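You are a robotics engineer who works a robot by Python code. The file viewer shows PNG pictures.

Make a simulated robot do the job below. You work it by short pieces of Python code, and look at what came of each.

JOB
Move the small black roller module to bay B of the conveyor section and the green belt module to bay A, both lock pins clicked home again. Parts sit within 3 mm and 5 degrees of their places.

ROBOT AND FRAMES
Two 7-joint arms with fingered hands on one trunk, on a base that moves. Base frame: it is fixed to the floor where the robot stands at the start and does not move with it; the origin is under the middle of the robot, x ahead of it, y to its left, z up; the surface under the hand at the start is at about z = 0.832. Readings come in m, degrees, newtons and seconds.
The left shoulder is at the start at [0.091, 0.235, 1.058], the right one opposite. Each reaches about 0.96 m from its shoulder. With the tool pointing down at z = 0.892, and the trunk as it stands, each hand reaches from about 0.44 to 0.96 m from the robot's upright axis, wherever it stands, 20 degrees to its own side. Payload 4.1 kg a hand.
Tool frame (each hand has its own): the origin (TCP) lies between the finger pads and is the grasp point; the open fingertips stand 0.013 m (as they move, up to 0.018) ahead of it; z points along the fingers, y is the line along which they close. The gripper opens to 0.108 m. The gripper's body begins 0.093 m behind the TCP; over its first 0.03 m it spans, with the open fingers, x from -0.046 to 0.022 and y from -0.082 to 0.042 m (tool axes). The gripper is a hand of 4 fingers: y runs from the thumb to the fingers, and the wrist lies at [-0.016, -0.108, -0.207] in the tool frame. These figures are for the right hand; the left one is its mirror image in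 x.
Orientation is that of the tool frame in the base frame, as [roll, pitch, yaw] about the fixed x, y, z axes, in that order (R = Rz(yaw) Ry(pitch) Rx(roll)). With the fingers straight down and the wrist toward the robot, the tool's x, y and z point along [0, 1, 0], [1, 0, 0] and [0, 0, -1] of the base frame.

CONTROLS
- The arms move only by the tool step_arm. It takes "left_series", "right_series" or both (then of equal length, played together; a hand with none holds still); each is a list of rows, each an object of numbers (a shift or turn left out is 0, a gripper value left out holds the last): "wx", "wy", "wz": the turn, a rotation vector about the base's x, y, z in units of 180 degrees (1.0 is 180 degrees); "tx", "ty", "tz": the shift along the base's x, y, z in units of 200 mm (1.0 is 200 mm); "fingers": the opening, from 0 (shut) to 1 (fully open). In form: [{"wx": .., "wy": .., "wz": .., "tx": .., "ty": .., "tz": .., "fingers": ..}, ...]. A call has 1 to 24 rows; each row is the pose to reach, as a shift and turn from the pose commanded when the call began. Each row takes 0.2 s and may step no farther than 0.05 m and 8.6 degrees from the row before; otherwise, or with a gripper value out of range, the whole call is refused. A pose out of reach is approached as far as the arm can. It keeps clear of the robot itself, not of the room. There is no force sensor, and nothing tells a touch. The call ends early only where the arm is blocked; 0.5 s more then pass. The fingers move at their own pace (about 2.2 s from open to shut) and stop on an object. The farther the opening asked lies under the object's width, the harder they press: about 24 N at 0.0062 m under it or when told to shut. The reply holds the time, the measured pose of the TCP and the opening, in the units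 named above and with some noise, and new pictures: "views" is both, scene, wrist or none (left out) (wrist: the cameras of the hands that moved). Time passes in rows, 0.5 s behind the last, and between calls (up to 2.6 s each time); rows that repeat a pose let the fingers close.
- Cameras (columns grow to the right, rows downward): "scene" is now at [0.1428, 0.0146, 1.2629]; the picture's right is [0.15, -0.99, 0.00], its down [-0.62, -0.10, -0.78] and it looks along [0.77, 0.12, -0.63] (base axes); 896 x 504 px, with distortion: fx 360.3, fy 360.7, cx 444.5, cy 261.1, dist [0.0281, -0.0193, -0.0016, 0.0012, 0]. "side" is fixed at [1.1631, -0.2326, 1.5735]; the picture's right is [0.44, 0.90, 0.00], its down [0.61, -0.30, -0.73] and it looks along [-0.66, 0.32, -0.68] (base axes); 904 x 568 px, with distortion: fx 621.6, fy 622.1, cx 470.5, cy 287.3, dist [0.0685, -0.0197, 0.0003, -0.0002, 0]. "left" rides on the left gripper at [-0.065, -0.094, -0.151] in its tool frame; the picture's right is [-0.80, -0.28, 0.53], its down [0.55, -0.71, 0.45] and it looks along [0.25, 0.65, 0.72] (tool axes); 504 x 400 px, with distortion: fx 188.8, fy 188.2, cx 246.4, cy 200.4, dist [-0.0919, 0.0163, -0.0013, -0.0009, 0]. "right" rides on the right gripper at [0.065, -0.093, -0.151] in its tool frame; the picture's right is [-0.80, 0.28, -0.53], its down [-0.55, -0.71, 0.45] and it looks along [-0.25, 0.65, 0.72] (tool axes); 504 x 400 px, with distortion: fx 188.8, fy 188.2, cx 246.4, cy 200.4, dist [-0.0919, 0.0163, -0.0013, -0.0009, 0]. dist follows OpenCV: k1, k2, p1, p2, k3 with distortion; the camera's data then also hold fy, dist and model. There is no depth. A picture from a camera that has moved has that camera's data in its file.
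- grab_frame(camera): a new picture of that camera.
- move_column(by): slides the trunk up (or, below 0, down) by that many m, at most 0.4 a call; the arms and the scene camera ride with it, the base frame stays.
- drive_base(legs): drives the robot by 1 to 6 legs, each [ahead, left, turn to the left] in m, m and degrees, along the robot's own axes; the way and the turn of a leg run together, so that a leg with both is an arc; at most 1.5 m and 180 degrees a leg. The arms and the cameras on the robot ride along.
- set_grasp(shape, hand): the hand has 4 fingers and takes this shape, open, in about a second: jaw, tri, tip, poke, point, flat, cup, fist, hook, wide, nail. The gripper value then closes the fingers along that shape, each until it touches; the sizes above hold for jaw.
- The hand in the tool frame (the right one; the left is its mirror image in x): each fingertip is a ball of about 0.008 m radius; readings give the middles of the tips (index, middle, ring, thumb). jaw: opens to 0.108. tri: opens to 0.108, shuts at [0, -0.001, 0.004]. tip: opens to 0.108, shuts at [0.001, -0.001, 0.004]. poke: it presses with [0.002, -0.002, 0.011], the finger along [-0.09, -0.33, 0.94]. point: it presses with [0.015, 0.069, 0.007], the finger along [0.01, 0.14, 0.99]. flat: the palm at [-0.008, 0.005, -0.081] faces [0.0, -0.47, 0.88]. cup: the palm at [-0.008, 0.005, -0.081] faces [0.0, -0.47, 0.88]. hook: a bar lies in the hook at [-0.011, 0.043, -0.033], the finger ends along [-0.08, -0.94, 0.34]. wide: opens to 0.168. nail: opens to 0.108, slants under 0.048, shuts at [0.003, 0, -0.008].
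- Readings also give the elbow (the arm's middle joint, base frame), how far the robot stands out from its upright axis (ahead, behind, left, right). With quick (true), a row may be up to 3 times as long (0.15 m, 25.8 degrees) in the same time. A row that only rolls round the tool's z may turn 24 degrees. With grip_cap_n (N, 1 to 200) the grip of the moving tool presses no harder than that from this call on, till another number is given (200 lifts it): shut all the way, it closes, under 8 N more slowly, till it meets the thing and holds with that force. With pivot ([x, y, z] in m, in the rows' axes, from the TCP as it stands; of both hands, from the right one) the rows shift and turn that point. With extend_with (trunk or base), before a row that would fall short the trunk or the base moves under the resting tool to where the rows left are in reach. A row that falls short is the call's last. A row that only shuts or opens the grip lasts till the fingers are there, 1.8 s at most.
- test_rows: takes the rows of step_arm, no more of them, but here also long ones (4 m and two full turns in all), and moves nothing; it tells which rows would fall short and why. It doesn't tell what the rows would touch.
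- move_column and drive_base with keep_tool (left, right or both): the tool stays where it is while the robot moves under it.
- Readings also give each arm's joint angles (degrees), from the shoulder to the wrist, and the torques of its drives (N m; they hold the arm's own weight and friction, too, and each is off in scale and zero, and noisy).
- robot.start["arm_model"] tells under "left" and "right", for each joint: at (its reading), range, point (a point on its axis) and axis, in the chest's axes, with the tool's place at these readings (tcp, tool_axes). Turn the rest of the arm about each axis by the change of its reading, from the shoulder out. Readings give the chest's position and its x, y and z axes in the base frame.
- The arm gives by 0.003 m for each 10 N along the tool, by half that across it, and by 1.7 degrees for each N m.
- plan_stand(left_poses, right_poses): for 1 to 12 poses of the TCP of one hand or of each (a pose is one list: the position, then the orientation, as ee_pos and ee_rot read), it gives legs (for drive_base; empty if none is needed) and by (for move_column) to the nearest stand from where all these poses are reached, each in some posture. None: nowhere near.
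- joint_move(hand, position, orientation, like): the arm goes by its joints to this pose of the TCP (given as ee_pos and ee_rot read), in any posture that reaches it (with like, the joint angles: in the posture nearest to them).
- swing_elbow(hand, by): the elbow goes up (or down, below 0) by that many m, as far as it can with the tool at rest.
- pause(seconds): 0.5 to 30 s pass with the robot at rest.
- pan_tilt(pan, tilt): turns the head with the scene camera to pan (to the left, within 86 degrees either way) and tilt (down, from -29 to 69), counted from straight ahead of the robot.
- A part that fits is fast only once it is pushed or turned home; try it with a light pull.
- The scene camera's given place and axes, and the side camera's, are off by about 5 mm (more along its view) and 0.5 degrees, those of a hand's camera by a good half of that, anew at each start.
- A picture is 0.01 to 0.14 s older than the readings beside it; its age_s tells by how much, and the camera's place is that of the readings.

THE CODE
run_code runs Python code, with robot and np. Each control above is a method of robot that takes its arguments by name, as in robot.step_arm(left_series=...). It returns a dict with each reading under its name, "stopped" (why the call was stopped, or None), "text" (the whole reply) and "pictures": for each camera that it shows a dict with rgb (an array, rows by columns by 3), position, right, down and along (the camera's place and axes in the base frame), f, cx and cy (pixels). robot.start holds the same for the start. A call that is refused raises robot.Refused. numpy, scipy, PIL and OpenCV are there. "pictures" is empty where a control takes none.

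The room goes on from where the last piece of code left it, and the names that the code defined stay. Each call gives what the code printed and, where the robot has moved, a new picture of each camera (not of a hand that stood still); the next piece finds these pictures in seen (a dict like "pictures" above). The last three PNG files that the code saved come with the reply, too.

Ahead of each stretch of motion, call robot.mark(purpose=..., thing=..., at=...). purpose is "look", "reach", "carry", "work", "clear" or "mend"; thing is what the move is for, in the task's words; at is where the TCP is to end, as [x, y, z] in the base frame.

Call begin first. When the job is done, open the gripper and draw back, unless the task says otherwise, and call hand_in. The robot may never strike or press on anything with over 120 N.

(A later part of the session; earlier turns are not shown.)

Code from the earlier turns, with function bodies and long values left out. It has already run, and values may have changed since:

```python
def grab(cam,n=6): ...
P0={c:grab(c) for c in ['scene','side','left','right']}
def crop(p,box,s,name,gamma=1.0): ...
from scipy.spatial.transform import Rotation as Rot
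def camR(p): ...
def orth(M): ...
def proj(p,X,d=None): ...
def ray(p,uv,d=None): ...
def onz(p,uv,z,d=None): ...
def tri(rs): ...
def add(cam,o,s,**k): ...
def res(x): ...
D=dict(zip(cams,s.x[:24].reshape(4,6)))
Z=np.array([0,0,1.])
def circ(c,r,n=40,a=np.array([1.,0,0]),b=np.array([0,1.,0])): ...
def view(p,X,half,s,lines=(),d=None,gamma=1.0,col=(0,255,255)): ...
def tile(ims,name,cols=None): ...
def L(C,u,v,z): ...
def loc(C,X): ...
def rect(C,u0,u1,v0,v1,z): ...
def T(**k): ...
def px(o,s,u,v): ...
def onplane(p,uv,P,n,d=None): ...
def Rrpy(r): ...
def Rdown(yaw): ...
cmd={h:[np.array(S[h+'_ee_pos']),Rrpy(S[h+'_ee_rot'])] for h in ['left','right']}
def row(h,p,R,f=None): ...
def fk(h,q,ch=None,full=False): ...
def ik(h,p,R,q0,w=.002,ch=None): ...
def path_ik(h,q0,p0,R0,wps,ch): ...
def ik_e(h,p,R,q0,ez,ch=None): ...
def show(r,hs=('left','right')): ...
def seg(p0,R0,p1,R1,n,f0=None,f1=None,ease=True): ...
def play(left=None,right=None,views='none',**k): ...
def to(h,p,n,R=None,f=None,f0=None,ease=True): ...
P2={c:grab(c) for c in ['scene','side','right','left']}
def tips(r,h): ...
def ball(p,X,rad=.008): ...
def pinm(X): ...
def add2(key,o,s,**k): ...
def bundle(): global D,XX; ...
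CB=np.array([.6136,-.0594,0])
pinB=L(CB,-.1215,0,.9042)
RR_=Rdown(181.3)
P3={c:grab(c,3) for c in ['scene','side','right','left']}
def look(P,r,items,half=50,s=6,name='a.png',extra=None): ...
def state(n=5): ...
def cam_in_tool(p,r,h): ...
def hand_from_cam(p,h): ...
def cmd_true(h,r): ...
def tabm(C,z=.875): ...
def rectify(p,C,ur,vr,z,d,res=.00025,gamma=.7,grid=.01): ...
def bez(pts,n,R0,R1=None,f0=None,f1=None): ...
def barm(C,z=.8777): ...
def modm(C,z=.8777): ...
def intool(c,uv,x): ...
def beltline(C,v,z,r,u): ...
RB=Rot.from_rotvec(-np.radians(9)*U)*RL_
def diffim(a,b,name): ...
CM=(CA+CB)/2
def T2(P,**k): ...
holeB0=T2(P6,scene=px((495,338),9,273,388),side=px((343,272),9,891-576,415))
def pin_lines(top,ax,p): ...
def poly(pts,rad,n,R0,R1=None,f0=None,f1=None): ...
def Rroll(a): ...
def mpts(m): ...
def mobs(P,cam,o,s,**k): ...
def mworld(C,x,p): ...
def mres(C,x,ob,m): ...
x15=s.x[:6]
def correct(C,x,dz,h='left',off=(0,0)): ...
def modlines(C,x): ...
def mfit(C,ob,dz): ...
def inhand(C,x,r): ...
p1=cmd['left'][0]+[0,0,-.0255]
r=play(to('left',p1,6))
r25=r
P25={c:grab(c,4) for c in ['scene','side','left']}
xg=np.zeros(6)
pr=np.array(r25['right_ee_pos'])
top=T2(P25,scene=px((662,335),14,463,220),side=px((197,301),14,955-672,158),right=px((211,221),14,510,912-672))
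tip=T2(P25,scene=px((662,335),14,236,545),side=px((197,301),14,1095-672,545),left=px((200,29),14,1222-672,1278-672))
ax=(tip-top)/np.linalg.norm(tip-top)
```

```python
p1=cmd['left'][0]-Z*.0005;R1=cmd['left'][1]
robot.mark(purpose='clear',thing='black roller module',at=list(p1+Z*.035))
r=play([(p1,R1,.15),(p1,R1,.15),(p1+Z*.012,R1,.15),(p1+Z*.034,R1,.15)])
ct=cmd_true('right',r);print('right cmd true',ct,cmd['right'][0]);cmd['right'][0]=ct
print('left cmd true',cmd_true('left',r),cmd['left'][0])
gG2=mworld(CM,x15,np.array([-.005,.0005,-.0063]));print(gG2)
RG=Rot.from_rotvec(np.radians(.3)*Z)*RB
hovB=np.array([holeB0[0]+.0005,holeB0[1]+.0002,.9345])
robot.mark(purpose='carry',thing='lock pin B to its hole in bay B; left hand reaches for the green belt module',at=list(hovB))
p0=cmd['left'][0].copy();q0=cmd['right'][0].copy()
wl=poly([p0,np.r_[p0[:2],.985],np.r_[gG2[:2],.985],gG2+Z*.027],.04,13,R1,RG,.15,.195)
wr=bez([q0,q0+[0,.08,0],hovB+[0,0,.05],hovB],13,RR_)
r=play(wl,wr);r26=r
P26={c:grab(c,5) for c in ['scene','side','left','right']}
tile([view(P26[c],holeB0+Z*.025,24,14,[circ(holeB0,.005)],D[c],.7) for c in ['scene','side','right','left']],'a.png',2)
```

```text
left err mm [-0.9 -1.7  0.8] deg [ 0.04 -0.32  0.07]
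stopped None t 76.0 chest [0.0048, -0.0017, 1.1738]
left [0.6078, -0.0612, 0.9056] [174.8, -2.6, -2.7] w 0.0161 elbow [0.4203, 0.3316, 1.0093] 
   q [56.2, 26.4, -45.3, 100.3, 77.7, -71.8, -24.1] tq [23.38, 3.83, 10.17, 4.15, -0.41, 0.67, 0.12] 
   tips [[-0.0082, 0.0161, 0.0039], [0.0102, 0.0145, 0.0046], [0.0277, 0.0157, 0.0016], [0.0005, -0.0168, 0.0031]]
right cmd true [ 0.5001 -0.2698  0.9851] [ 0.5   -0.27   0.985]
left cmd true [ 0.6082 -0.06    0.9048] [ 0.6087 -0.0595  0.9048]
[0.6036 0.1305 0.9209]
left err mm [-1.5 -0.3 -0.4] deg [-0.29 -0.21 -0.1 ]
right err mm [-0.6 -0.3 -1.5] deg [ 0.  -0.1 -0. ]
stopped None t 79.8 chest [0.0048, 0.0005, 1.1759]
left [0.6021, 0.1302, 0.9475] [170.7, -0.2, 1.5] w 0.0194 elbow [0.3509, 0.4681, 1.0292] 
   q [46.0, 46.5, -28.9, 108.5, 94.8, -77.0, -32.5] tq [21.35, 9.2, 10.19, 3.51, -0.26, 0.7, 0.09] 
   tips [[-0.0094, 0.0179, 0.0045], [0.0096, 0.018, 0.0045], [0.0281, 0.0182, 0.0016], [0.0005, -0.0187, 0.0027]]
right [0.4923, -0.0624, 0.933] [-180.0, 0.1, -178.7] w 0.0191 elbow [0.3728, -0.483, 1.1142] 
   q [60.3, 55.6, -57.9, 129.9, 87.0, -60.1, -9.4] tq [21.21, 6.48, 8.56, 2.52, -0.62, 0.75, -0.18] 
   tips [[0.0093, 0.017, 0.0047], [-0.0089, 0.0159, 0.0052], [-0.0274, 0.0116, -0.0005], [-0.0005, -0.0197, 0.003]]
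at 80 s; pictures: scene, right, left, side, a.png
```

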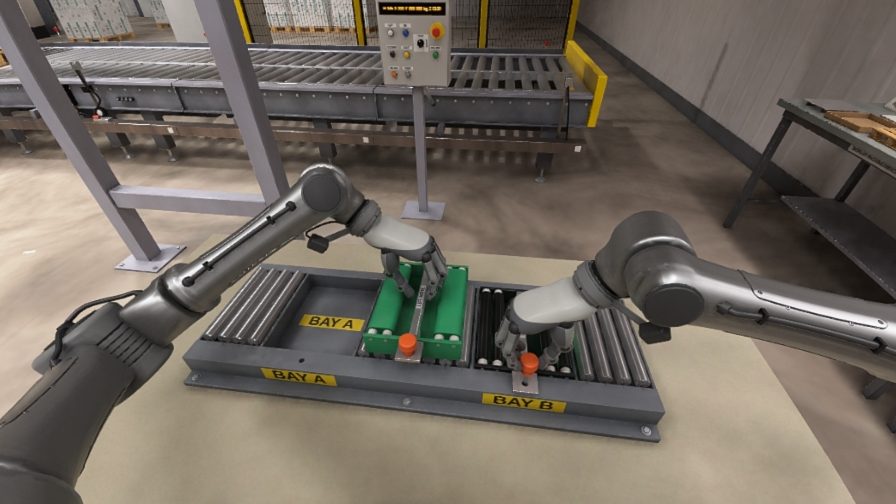

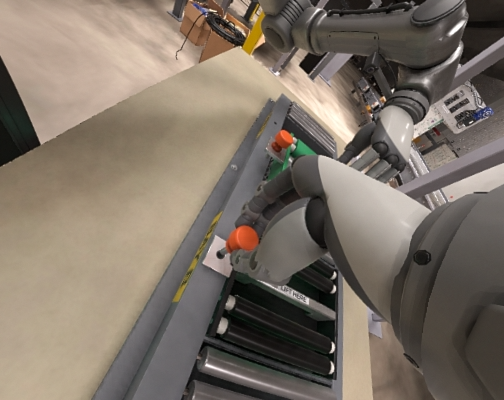

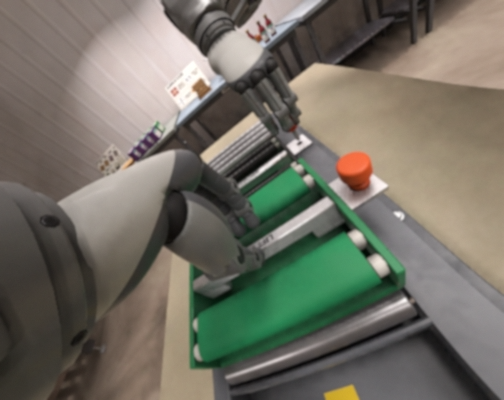

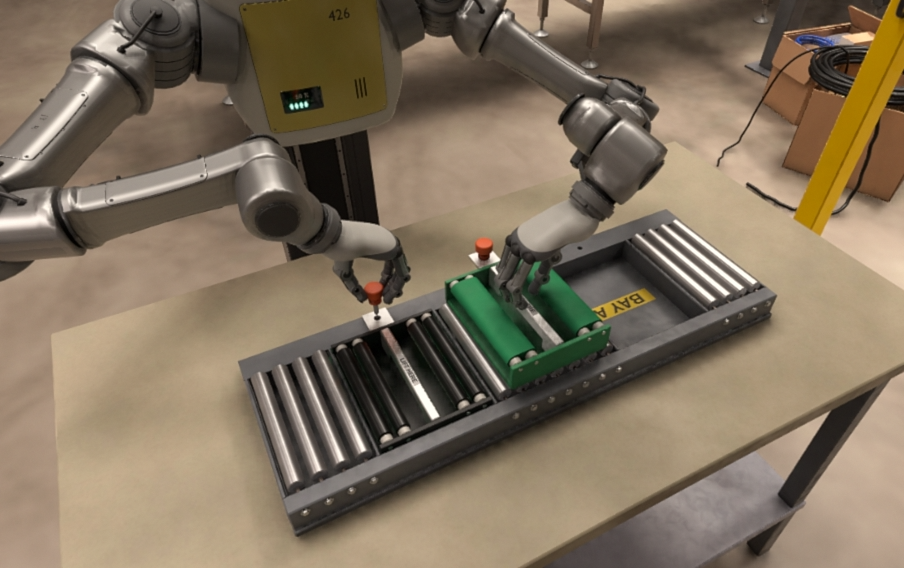

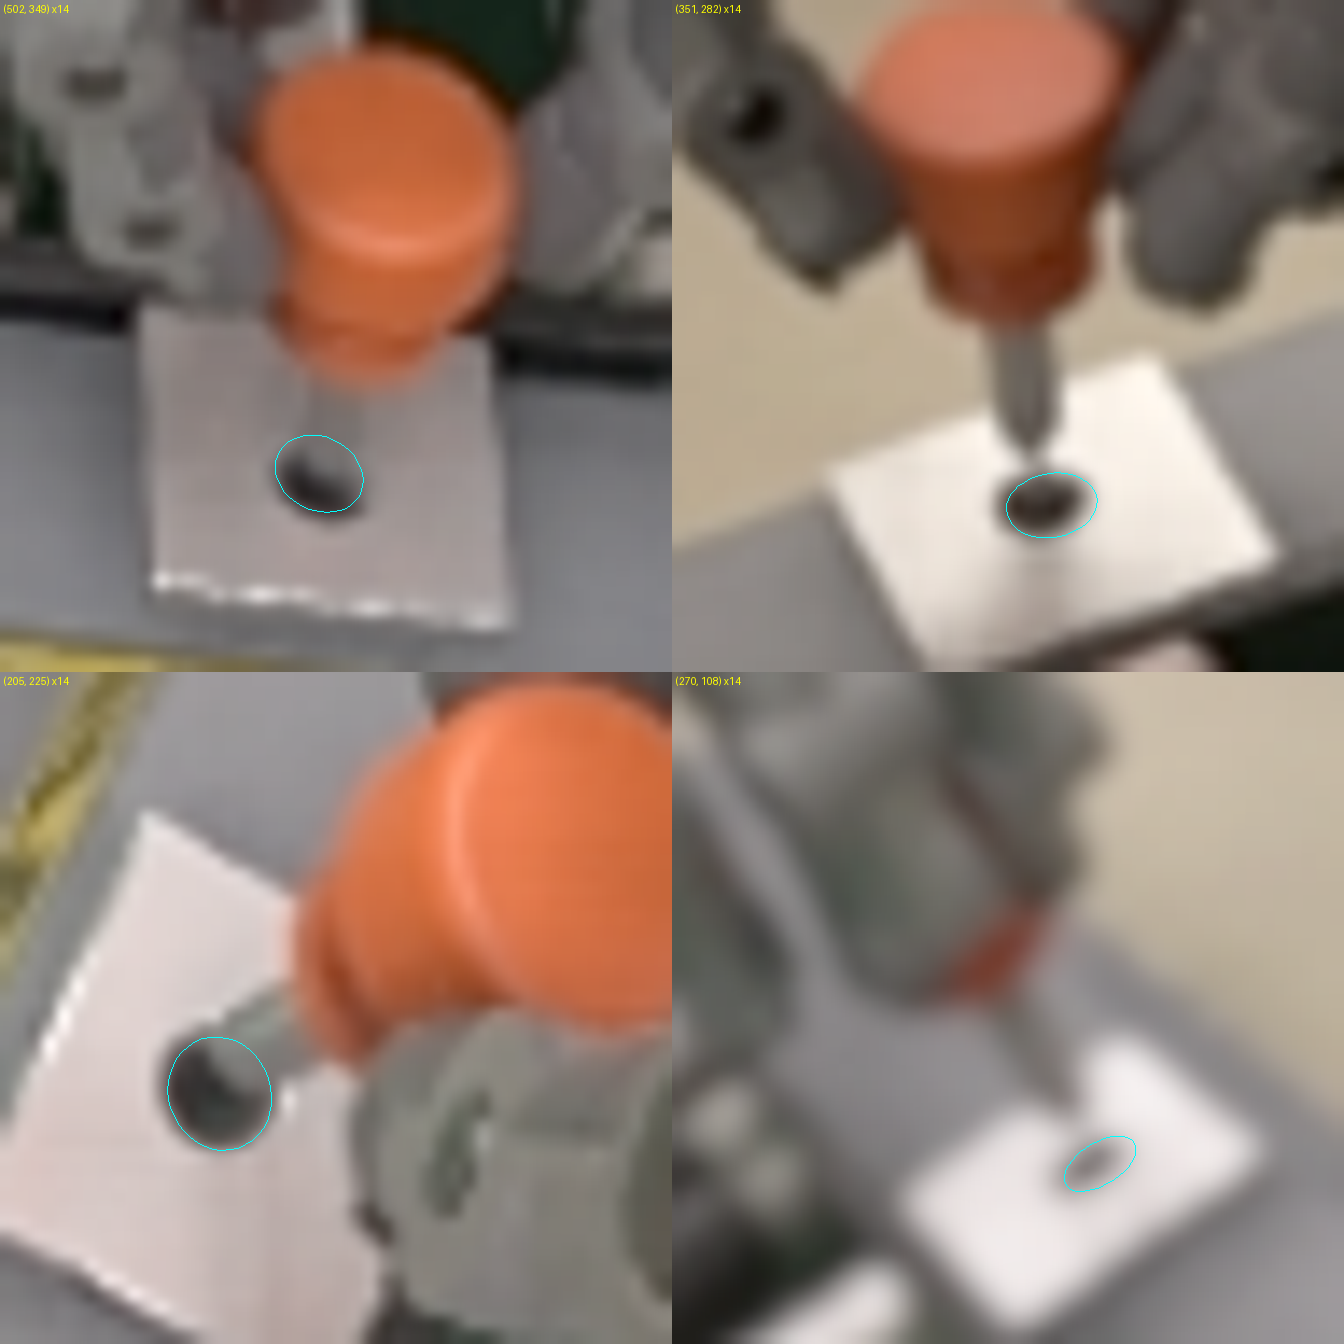

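```python
hB=T2(P26,scene=px((502,349),14,322,481),side=px((351,282),14,1043-672,506),right=px((205,225),14,213,1096-672),left=px((270,108),14,1094-672,1169-672))
tip=T2(P26,scene=px((502,349),14,333,445),side=px((351,282),14,1031-672,445),right=px((205,225),14,238,1068-672),left=px((270,108),14,1062-672,1106-672))
top=T2(P26,scene=px((502,349),14,385,152),side=px((351,282),14,993-672,80),right=px((205,225),14,580,850-672))
print(hB,holeB0,tip,top,'tip-hole',tip-hB,'tilt',(tip-top)/np.linalg.norm(tip-top))
print(np.array([loc(CM,t) for t in tips(r26,'left')]))
tile([view(P26[c],gG2+Z*.01,50,6,modlines(CM,x15)+[ball(P26[c],t) for t in tips(r26,'left')],D[c],.6) for c in ['scene','side','left']],'a.png',3)
```

```text
[ 0.4923 -0.0629  0.8746] [ 0.4924 -0.0623  0.8751] [ 0.4913 -0.0633  0.884 ] [ 0.4903 -0.0609  0.9379] tip-hole [-0.0011 -0.0004  0.0094] tilt [ 0.0179 -0.0453 -0.9988]
[[-0.0163 -0.019   0.9459]
 [ 0.0027 -0.019   0.946 ]
 [ 0.0211 -0.0187  0.949 ]
 [-0.0066  0.0175  0.9418]]
at 80 s; pictures: a.png
```

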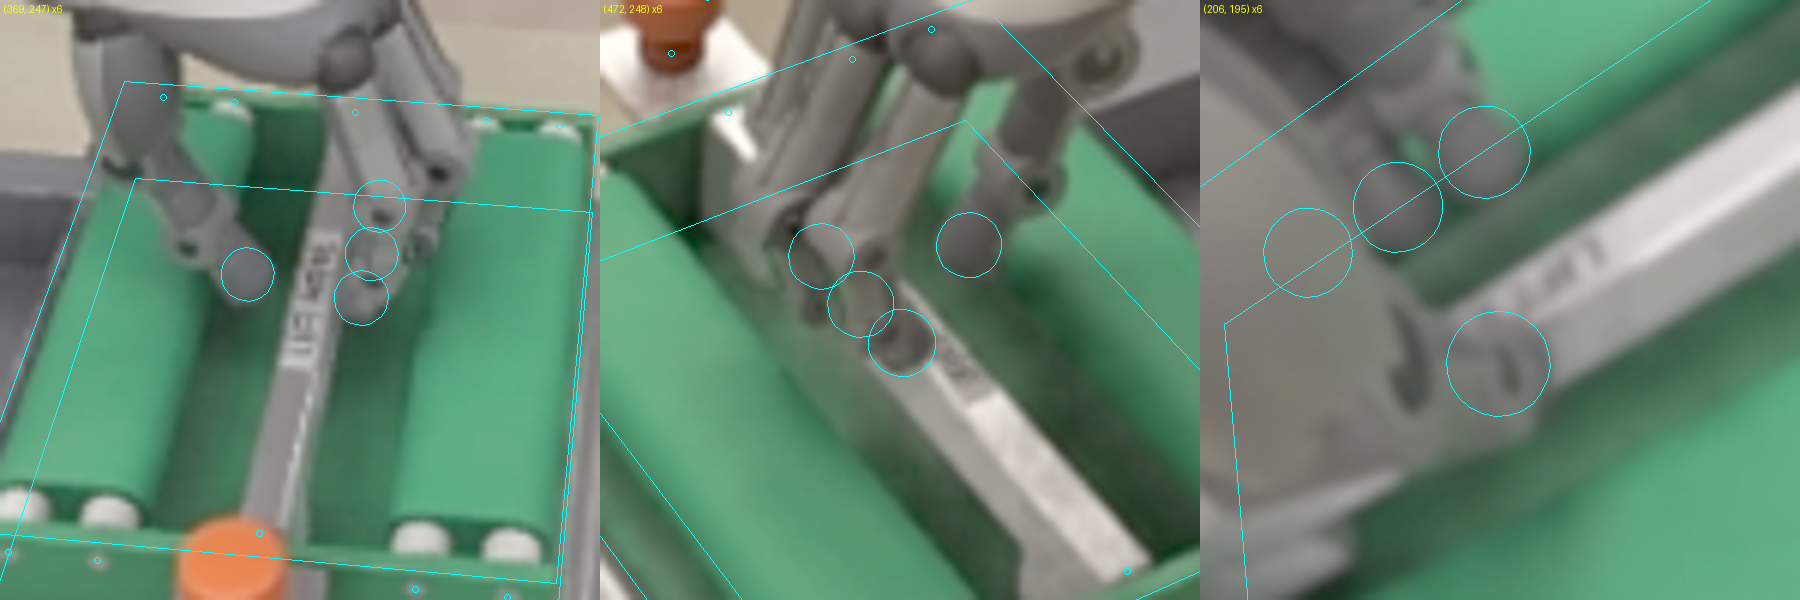

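```python
q0=cmd['right'][0].copy();qc=q0+[.0009,.0006,0]
robot.mark(purpose='work',thing='press lock pin B home',at=list(qc-Z*.036))
r=play(None,[(qc-Z*d,RR_,None) for d in (.002,.006,.011,.016,.021,.024)]);r27=r
P27={c:grab(c,4) for c in ['scene','side','right']}
tile([view(P27[c],holeB0+Z*.02,24,12,pinm(pinB+Z*.0105),D[c],.7) for c in ['scene','side','right']],'a.png',3)
```

```text
right err mm [-2.  -0.8  1.4] deg [ 0.  -0.1  0.1]
stopped None t 81.5 chest [0.0046, 0.0007, 1.1759]
right [0.4918, -0.0623, 0.9119] [180.0, 0.1, -178.6] w 0.0185 elbow [0.368, -0.4844, 1.1035] 
   q [58.2, 54.9, -59.2, 129.0, 84.6, -58.9, -10.7] tq [19.27, 6.55, 7.45, 2.8, -0.48, 0.21, -0.16] 
   tips [[0.0093, 0.017, 0.0047], [-0.0102, 0.0156, 0.0048], [-0.0274, 0.0116, -0.0005], [-0.0014, -0.0176, 0.0032]]
at 82 s; pictures: scene, right, side, a.png
```

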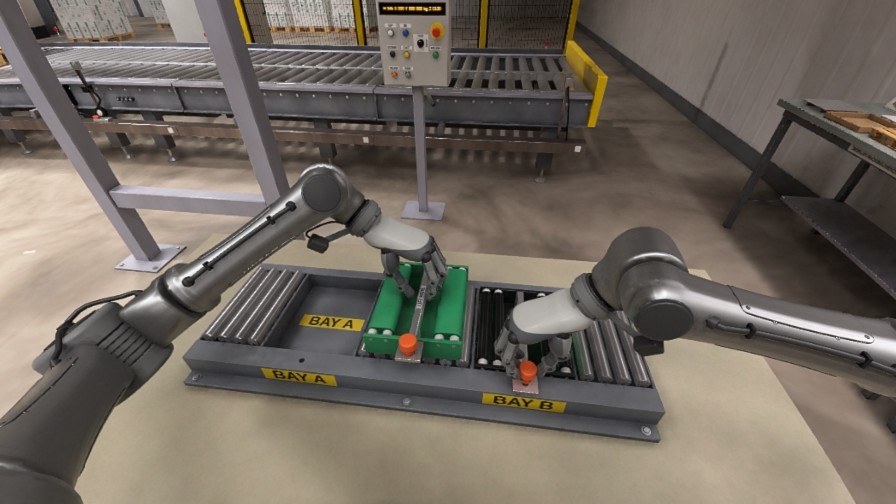

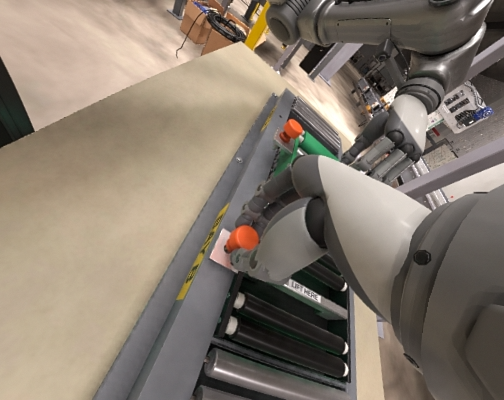

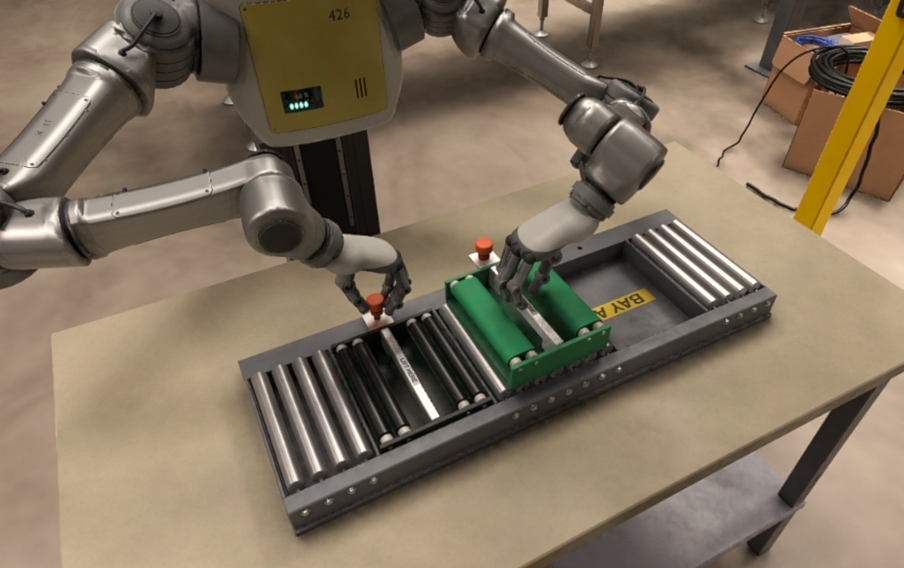

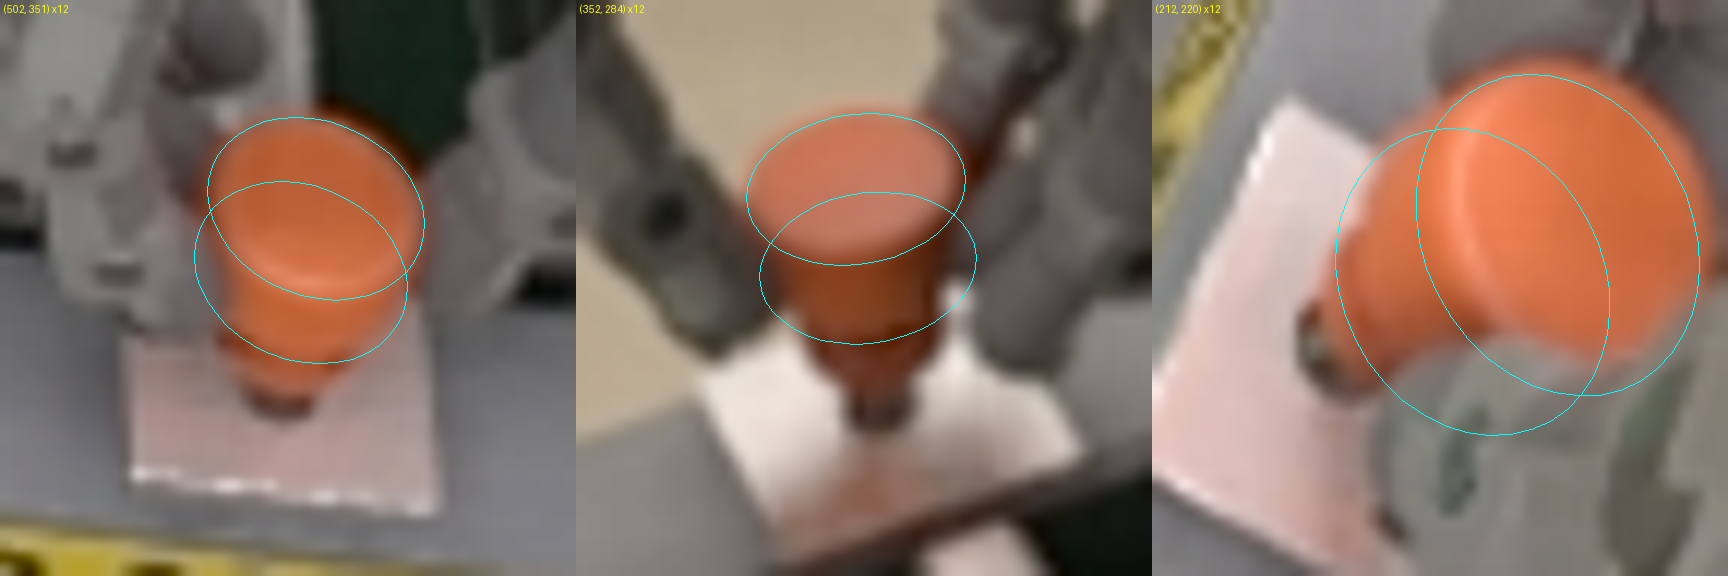

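```python
q1=np.array([.4928,-.0622,.8965])
r=play(None,to('right',q1,6,ease=False));r28=r
P28={c:grab(c,4) for c in ['scene','side','right']}
tile([view(P28[c],holeB0+Z*.02,24,12,pinm(pinB),D[c],.7) for c in ['scene','side','right']]+[view(P3[c],holeB0+Z*.02,24,12,pinm(pinB),D[c],.7) for c in ['scene','side','right']],'a.png',3)
```

```text
right err mm [ 0.7 -0.9  4. ] deg [ 0.  -0.2  0.1]
stopped None t 83.2 chest [0.0047, 0.0004, 1.1767]
right [0.4935, -0.0631, 0.9005] [180.0, 0.2, -178.6] w 0.0181 elbow [0.3671, -0.4851, 1.0934] 
   q [57.2, 54.4, -60.0, 128.5, 83.2, -58.5, -11.1] tq [16.78, 5.56, 5.07, 2.89, -0.23, -0.1, -0.23] 
   tips [[0.0103, 0.0167, 0.0042], [-0.0099, 0.0153, 0.0039], [-0.0274, 0.0116, -0.0005], [-0.0002, -0.0179, 0.0023]]
at 83 s; pictures: scene, right, side, a.png
```

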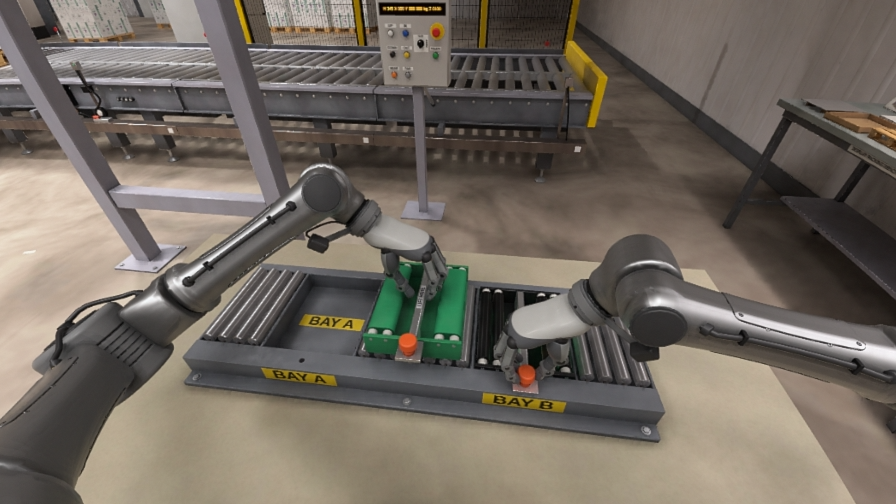

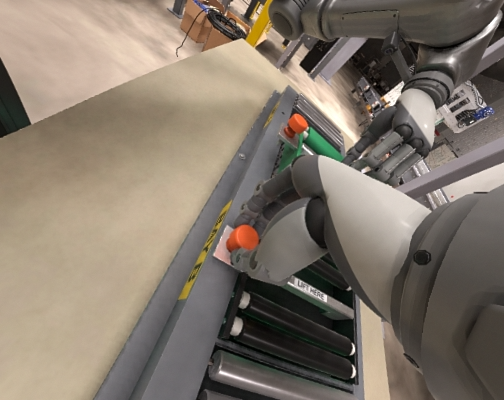

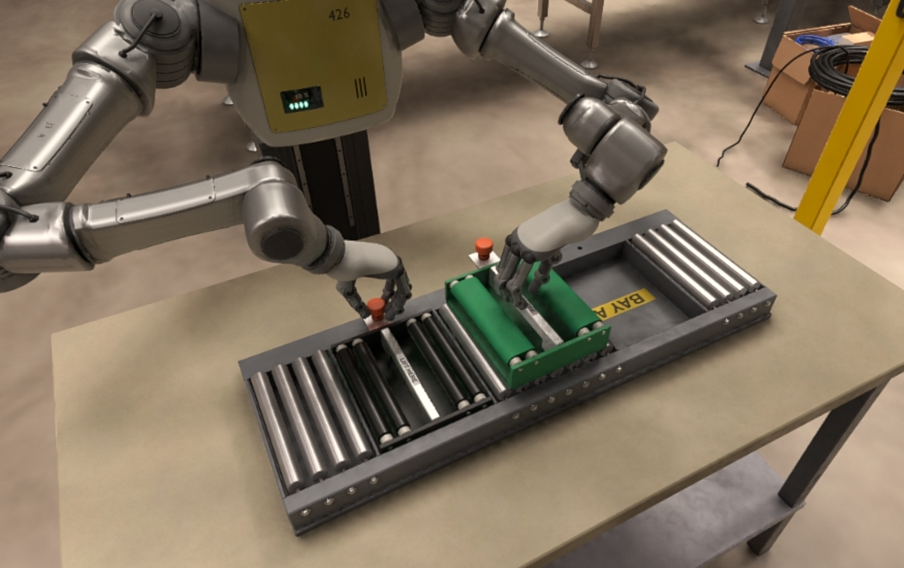

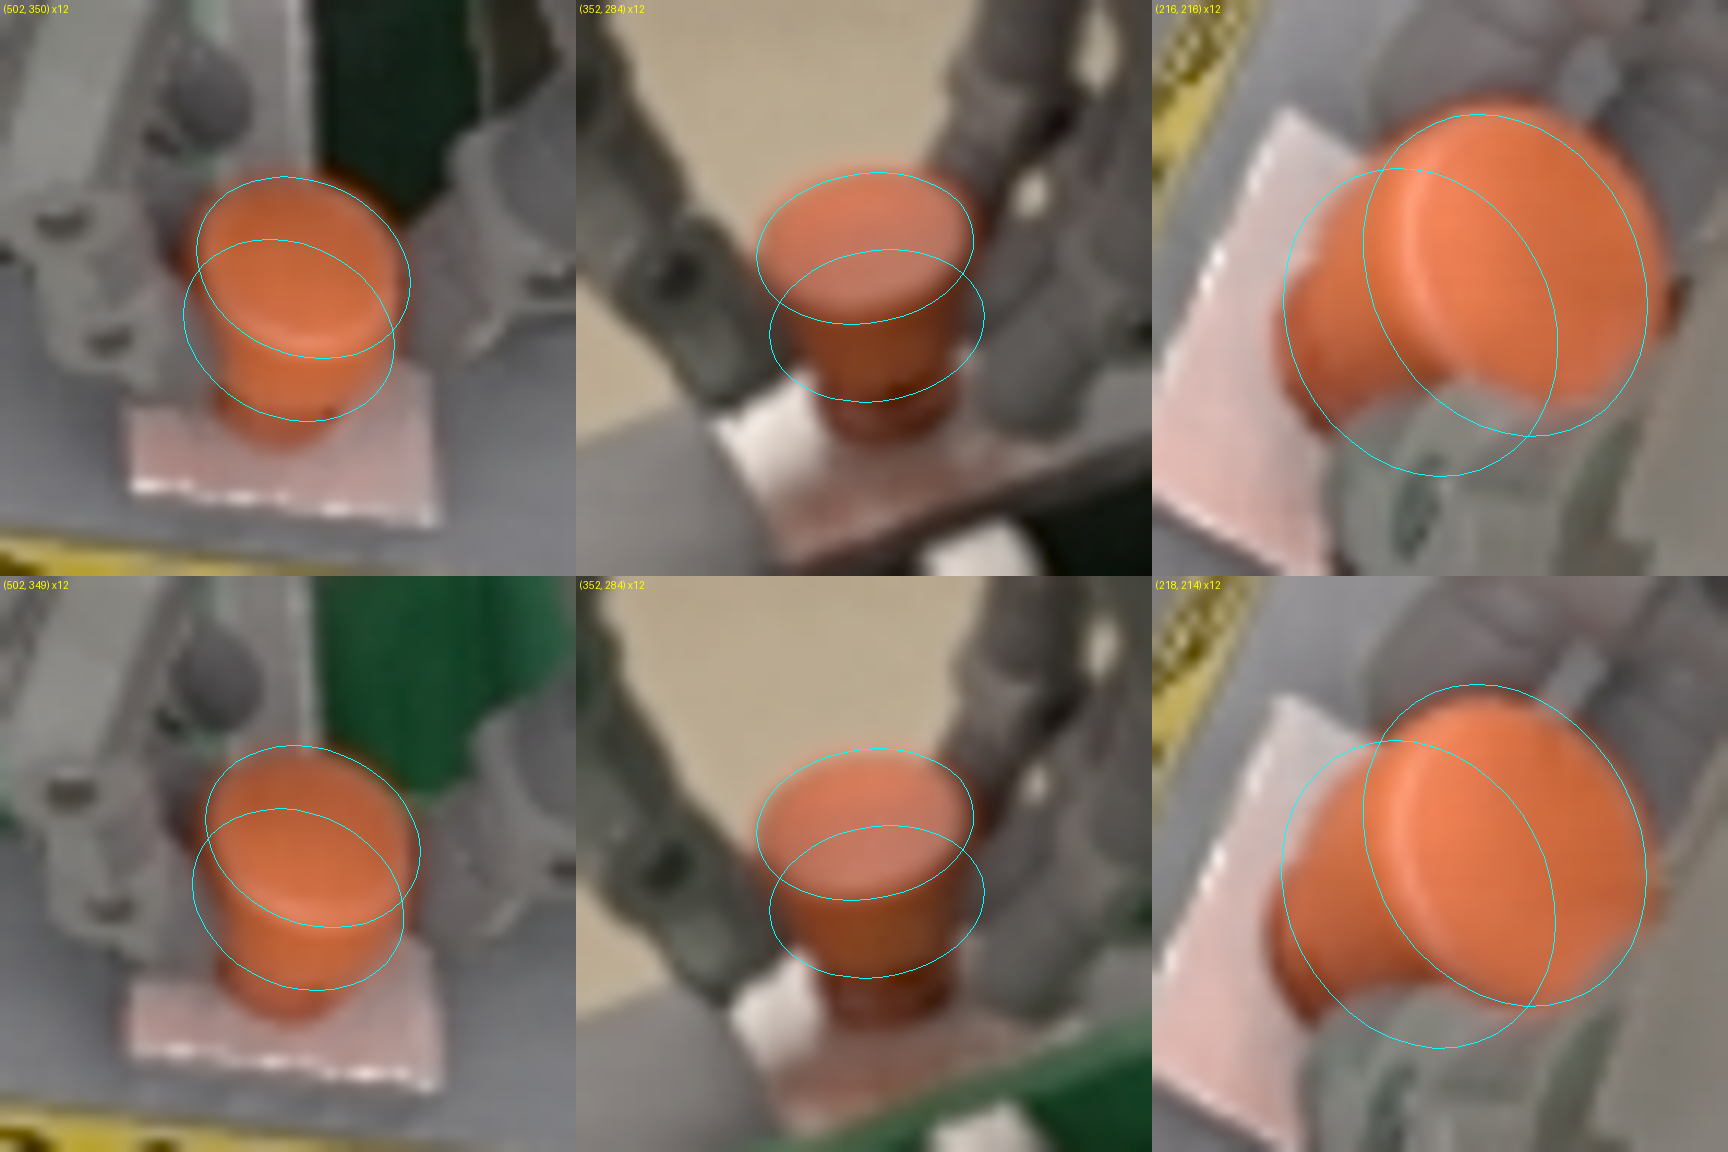

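```python
q1=cmd['right'][0]-Z*.004
r=play(None,to('right',q1,3,ease=False));r29=r
P29={c:grab(c,4) for c in ['scene','side','right']}
def orange_top(p,X,d,half=14):
    u,v=proj(p,X,d)[0];u0,v0=int(round(u)),int(round(v))
    a=p['rgb'][v0-half:v0+half,u0-half:u0+half].astype(float)
    w=np.clip((a[...,0]-a[...,2]-70)/40,0,1)*np.clip((a[...,0]-120)/40,0,1)
    yy,xx=np.mgrid[v0-half:v0+half,u0-half:u0+half]
    return np.array([(w*xx).sum(),(w*yy).sum()])/w.sum(),w.sum()
for nm,P in [('P0',P0),('P2',P2),('P3',P3),('P28',P28),('P29',P29)]: print(nm,orange_top(P['side'],pinB,D['side']))
tile([view(P29[c],holeB0+Z*.02,24,12,pinm(pinB),D[c],.7) for c in ['scene','side','right']]+[view(P3[c],holeB0+Z*.02,24,12,pinm(pinB),D[c],.7) for c in ['scene','side','right']],'a.png',3)
```

```text
right err mm [ 1.6 -0.7  6.8] deg [ 0.  -0.2  0.1]
stopped None t 84.3 chest [0.0046, 0.0004, 1.1768]
right [0.4944, -0.0629, 0.8993] [180.0, 0.2, -178.6] w 0.0181 elbow [0.3649, -0.4827, 1.0938] 
   q [57.0, 54.4, -60.1, 128.4, 82.9, -58.3, -11.3] tq [16.21, 5.85, 3.9, 2.25, 0.2, -0.64, -0.21] 
   tips [[0.0103, 0.0167, 0.0042], [-0.0099, 0.0153, 0.0039], [-0.0274, 0.0116, -0.0005], [-0.0014, -0.0185, 0.0037]]
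P0 (array([375.1055, 304.6778]), np.float64(204.22250000000003))
P2 (array([374.8551, 304.5748]), np.float64(185.203125))
P3 (array([374.8107, 303.8066]), np.float64(134.59249999999997))
P28 (array([374.8672, 302.8049]), np.float64(128.61624999999998))
P29 (array([375.0226, 303.9233]), np.float64(136.8075))
at 84 s; pictures: scene, side, a.png
```

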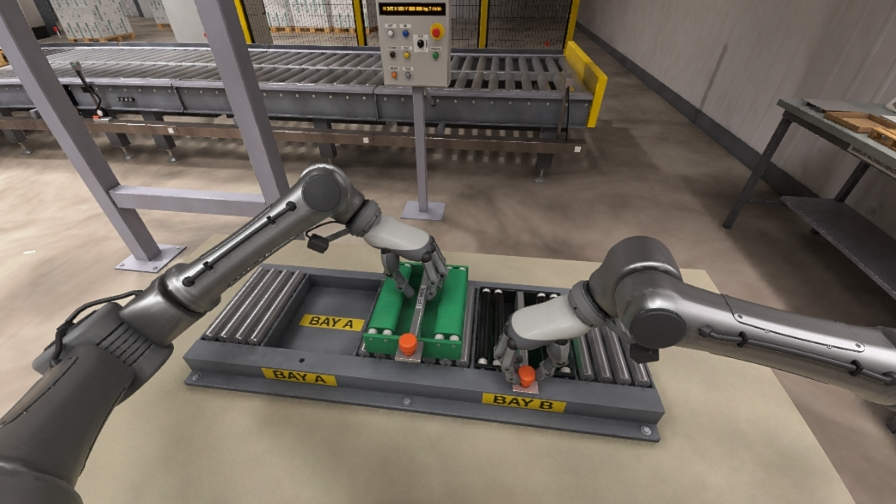

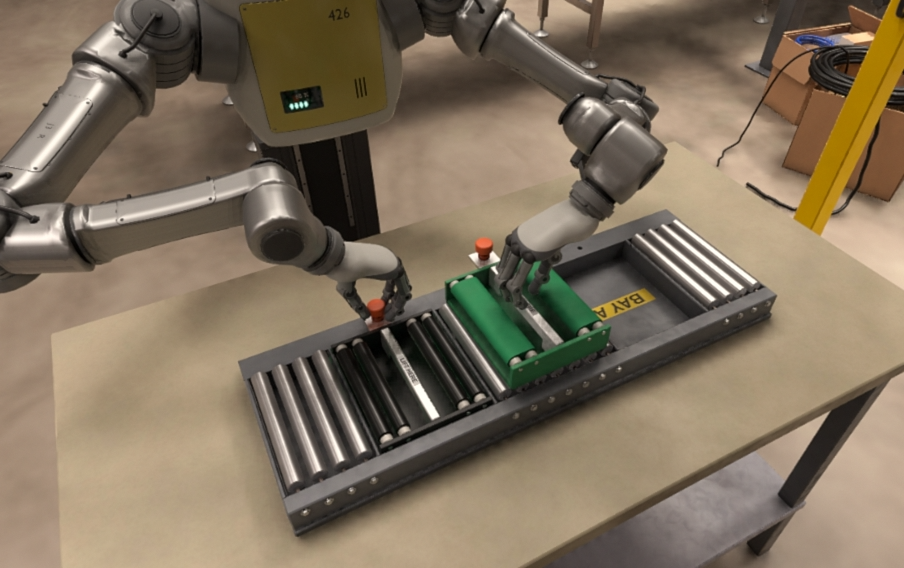

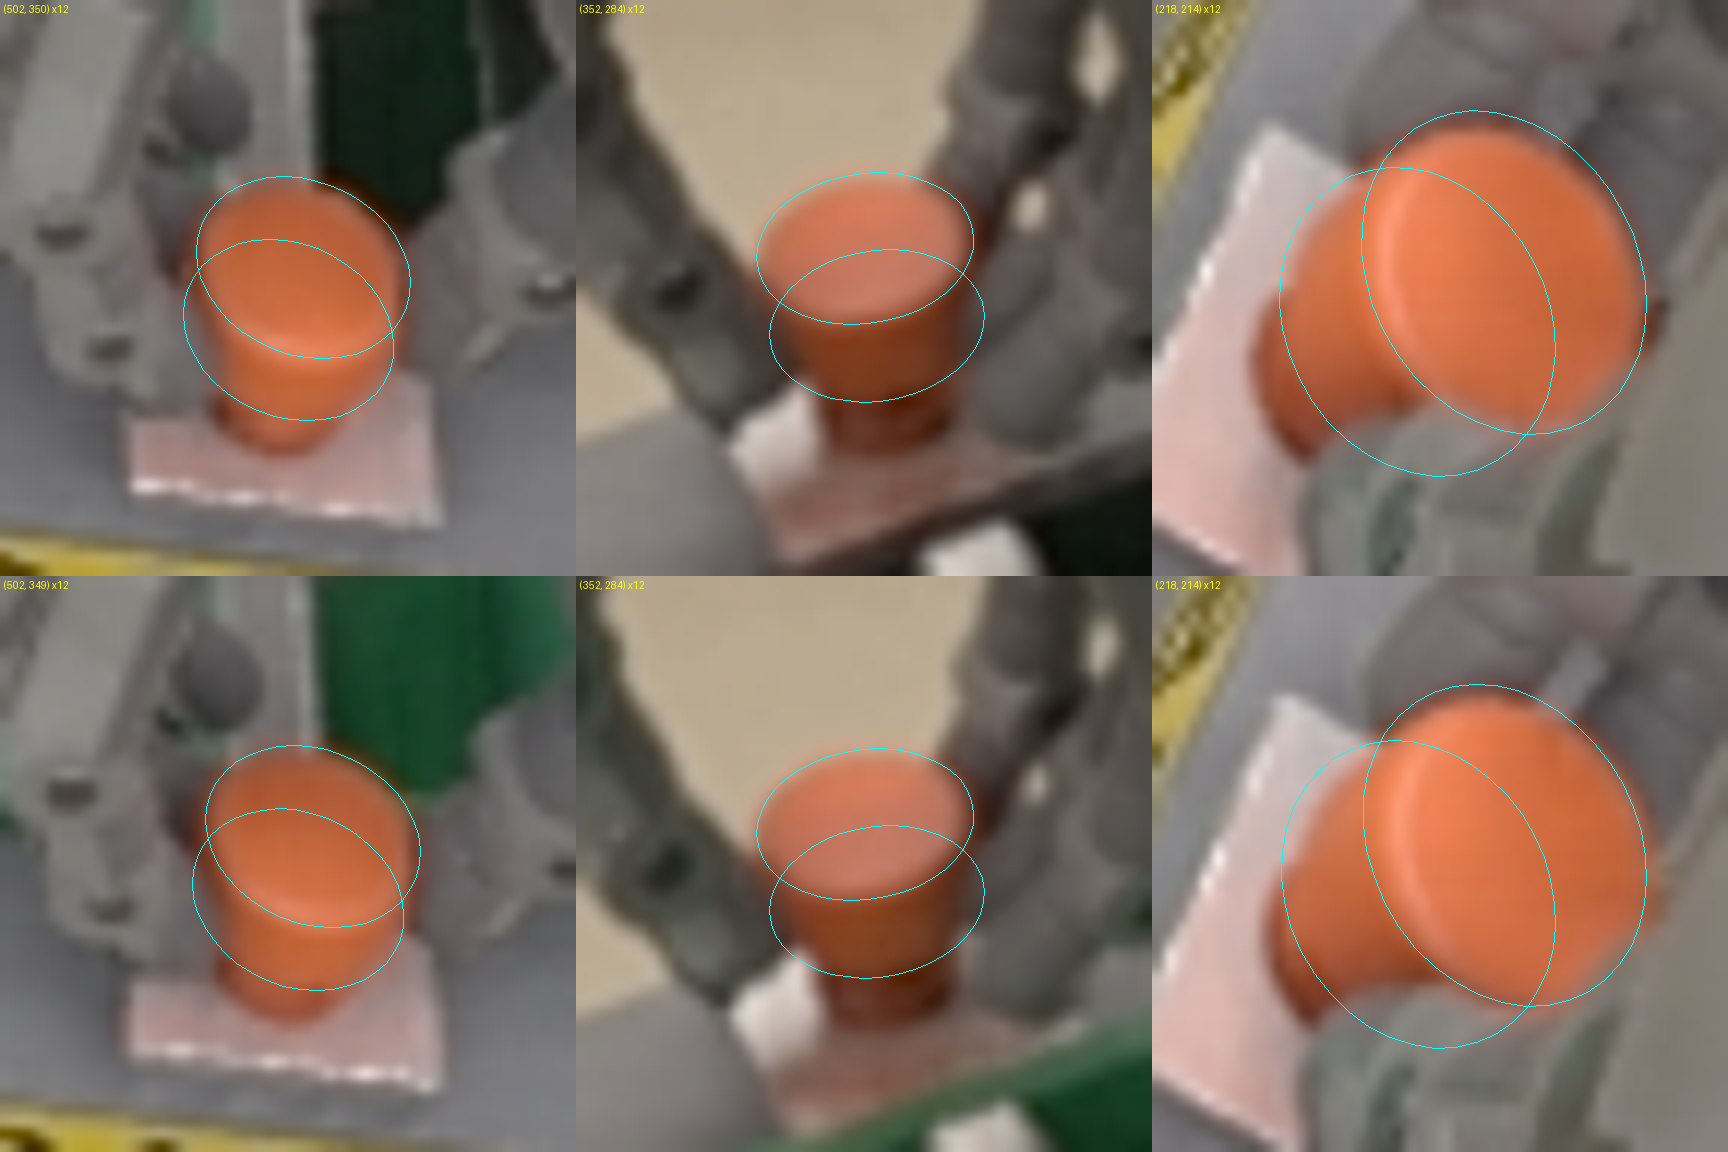

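```python
q1=np.array([.4932,-.0626,.9025])
robot.mark(purpose='work',thing='light pull on lock pin B',at=list(q1))
r=play(None,to('right',q1,4,ease=False));r30=r
P30={c:grab(c,4) for c in ['scene','side','right']}
print(orange_top(P30['side'],pinB,D['side']))
tile([view(P30[c],holeB0+Z*.02,24,12,pinm(pinB),D[c],.7) for c in ['scene','side','right']],'a.png',3)
```

```text
right err mm [ 0.3 -0.6 -3.1] deg [0.1 0.2 0.2]
stopped None t 85.6 chest [0.0066, 0.0012, 1.177]
right [0.4935, -0.0632, 0.8994] [179.9, -0.2, -178.5] w 0.0175 elbow [0.3667, -0.4844, 1.0938] 
   q [57.2, 54.5, -59.9, 128.8, 83.2, -58.6, -10.9] tq [22.17, 7.07, 10.77, 4.7, -0.39, 1.12, -0.02] 
   tips [[0.0082, 0.017, 0.0045], [-0.01, 0.0161, 0.0055], [-0.0274, 0.0116, -0.0005], [-0.0014, -0.0185, 0.0037]]
(array([374.6056, 303.8284]), np.float64(135.38))
at 86 s; pictures: scene, side, a.png
```

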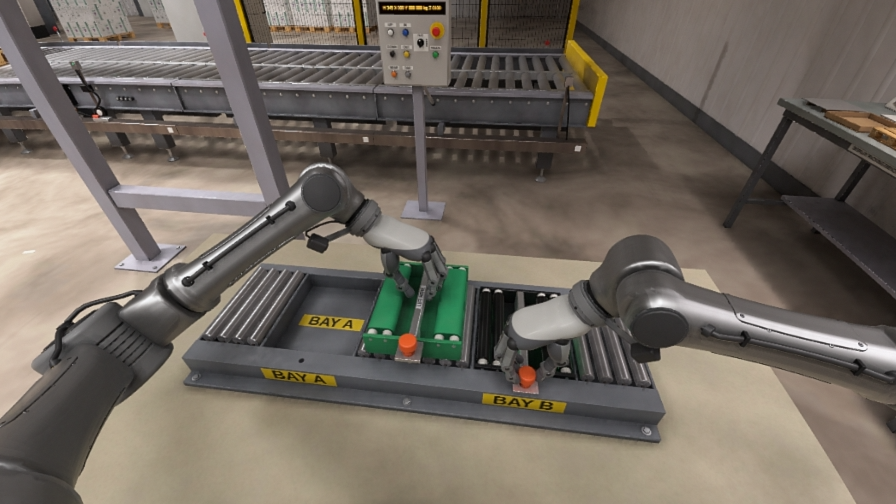

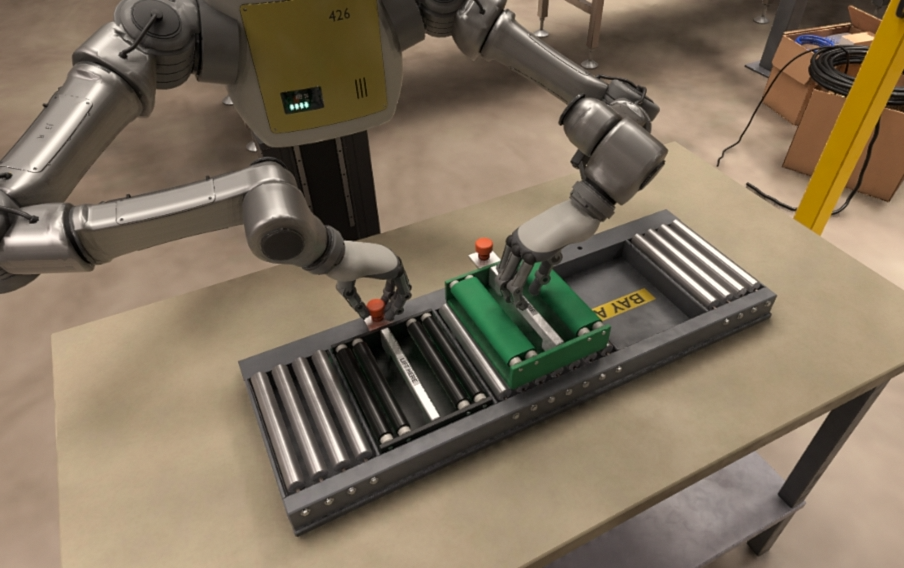

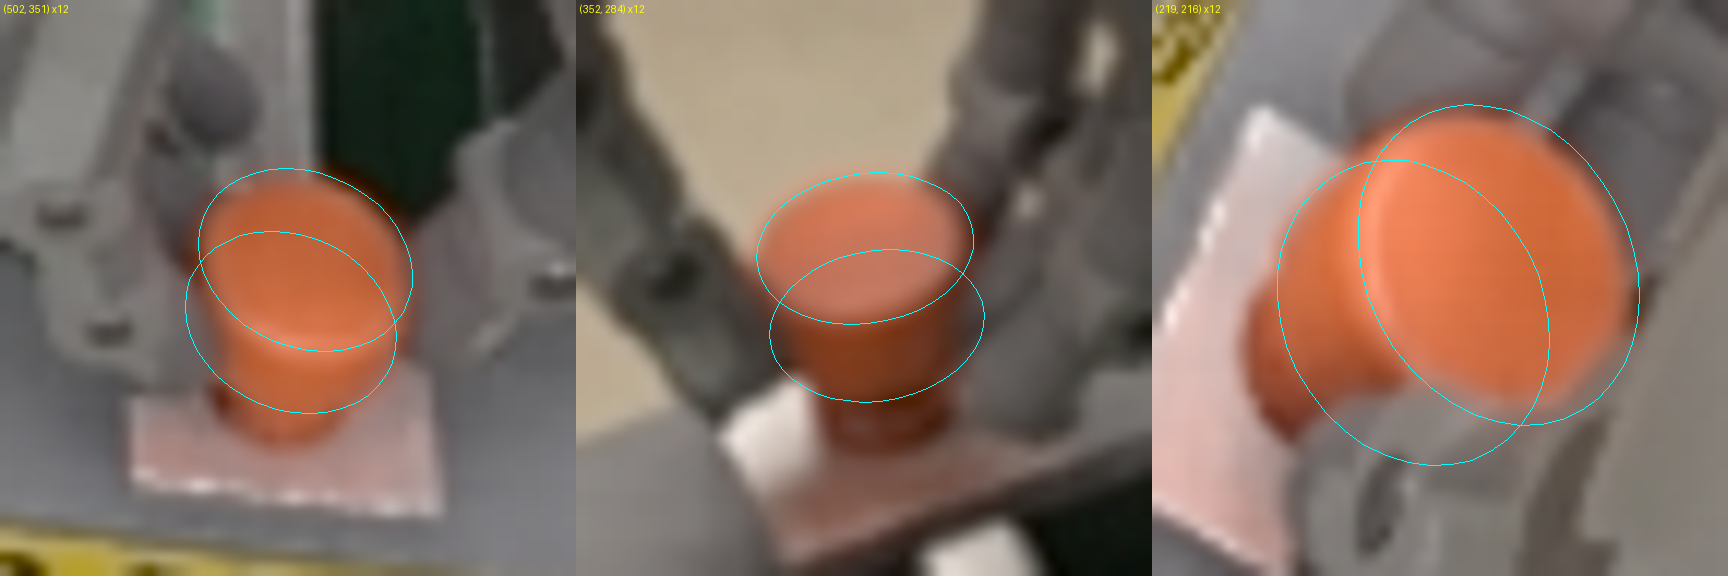

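```python
qn=np.array([.4932,-.0628,.8995]);restR=np.array([.48,-.26,1.0])
robot.mark(purpose='clear',thing='lock pin B',at=list(restR))
r=play(None,[(qn,RR_,None),(qn,RR_,.45)])
robot.mark(purpose='reach',thing='lift bar of the green belt module; right hand draws back',at=list(gG2))
g=gG2+[.0005,.0002,0]
wl=[(g+Z*.024,RG,.195),(g+Z*.018,RG,.195),(g+Z*.011,RG,.195),(g+Z*.006,RG,.145),(g+Z*.002,RG,.145),(g,RG,.145),(g,RG,.145),(g,RG,.145),(g,RG,0.),(g,RG,0.),(g,RG,0.),(g,RG,0.)]
wr=bez([qn,qn+Z*.07,qn+[0,-.02,.09],restR],12,RR_)
r=play(wl,wr);r31=r
print(np.array([loc(CM,t) for t in tips(r,'left')]))
P31={c:grab(c,4) for c in ['scene','side','left']}
print(orange_top(P31['side'],pinB,D['side']))
tile([view(P31[c],gG2,75,4,modlines(CM,x15)+[ball(P31[c],t) for t in tips(r31,'left')],D[c],.6) for c in ['scene','side','left']]+[view(P31[c],holeB0+Z*.02,25,12,pinm(pinB),D[c],.7) for c in ['scene','side']]+[view(P0['side'],holeB0+Z*.02,25,12,pinm(pinB),D['side'],.7)],'a.png',3)
```

```text
right err mm [-0.1 -0.3 -0.5] deg [0.1 0.1 0.1]
stopped None t 87.4 chest [0.0048, -0.0003, 1.1764]
right [0.4931, -0.0631, 0.899] [179.9, -0.1, -178.6] w 0.049 elbow [0.3658, -0.4863, 1.0943] 
   q [57.1, 54.4, -60.0, 128.7, 83.1, -58.6, -11.0] tq [21.2, 5.77, 8.62, 2.88, -0.59, 0.69, -0.16] 
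   tips [[0.0092, 0.0319, 0.004], [-0.0097, 0.0328, 0.003], [-0.0266, 0.0317, -0.0005], [-0.0034, -0.0326, 0.0036]]
left err mm [-1.9 -0.5  2.3] deg [-0.19 -0.41 -0.2 ]
right err mm [-0.8 -0.9 -1.6] deg [0.1 0.1 0.1]
stopped None t 91.0 chest [0.0033, -0.0012, 1.1735]
left [0.6022, 0.1302, 0.9232] [170.8, -0.4, 1.4] w 0.0137 elbow [0.3444, 0.4655, 1.0149] 
   q [44.4, 45.7, -29.8, 107.6, 93.6, -76.0, -34.5] tq [19.53, 8.08, 8.23, 3.62, 0.0, 0.45, 0.1] 
   tips [[-0.0084, 0.0138, 0.0031], [0.0085, 0.0125, 0.0029], [0.0277, 0.0127, 0.0008], [-0.0011, -0.0116, 0.0018]]
right [0.4792, -0.2609, 0.9984] [179.9, -0.1, -178.6] w 0.0489 elbow [0.2333, -0.5908, 1.2101] 
   q [53.5, 85.1, -43.0, 127.9, 119.9, -63.9, -40.2] tq [16.86, 9.98, 8.92, -0.35, -0.15, 0.45, -0.22] 
   tips [[0.0092, 0.0319, 0.004], [-0.0097, 0.0328, 0.003], [-0.0266, 0.0317, -0.0005], [-0.0034, -0.0326, 0.0036]]
[[-0.0153 -0.0147  0.9223]
 [ 0.0016 -0.0133  0.9224]
 [ 0.0208 -0.0132  0.9246]
 [-0.008   0.0106  0.9196]]
(array([374.9881, 304.3961]), np.float64(193.815625))
at 91 s; pictures: scene, right, left, side, a.png
```

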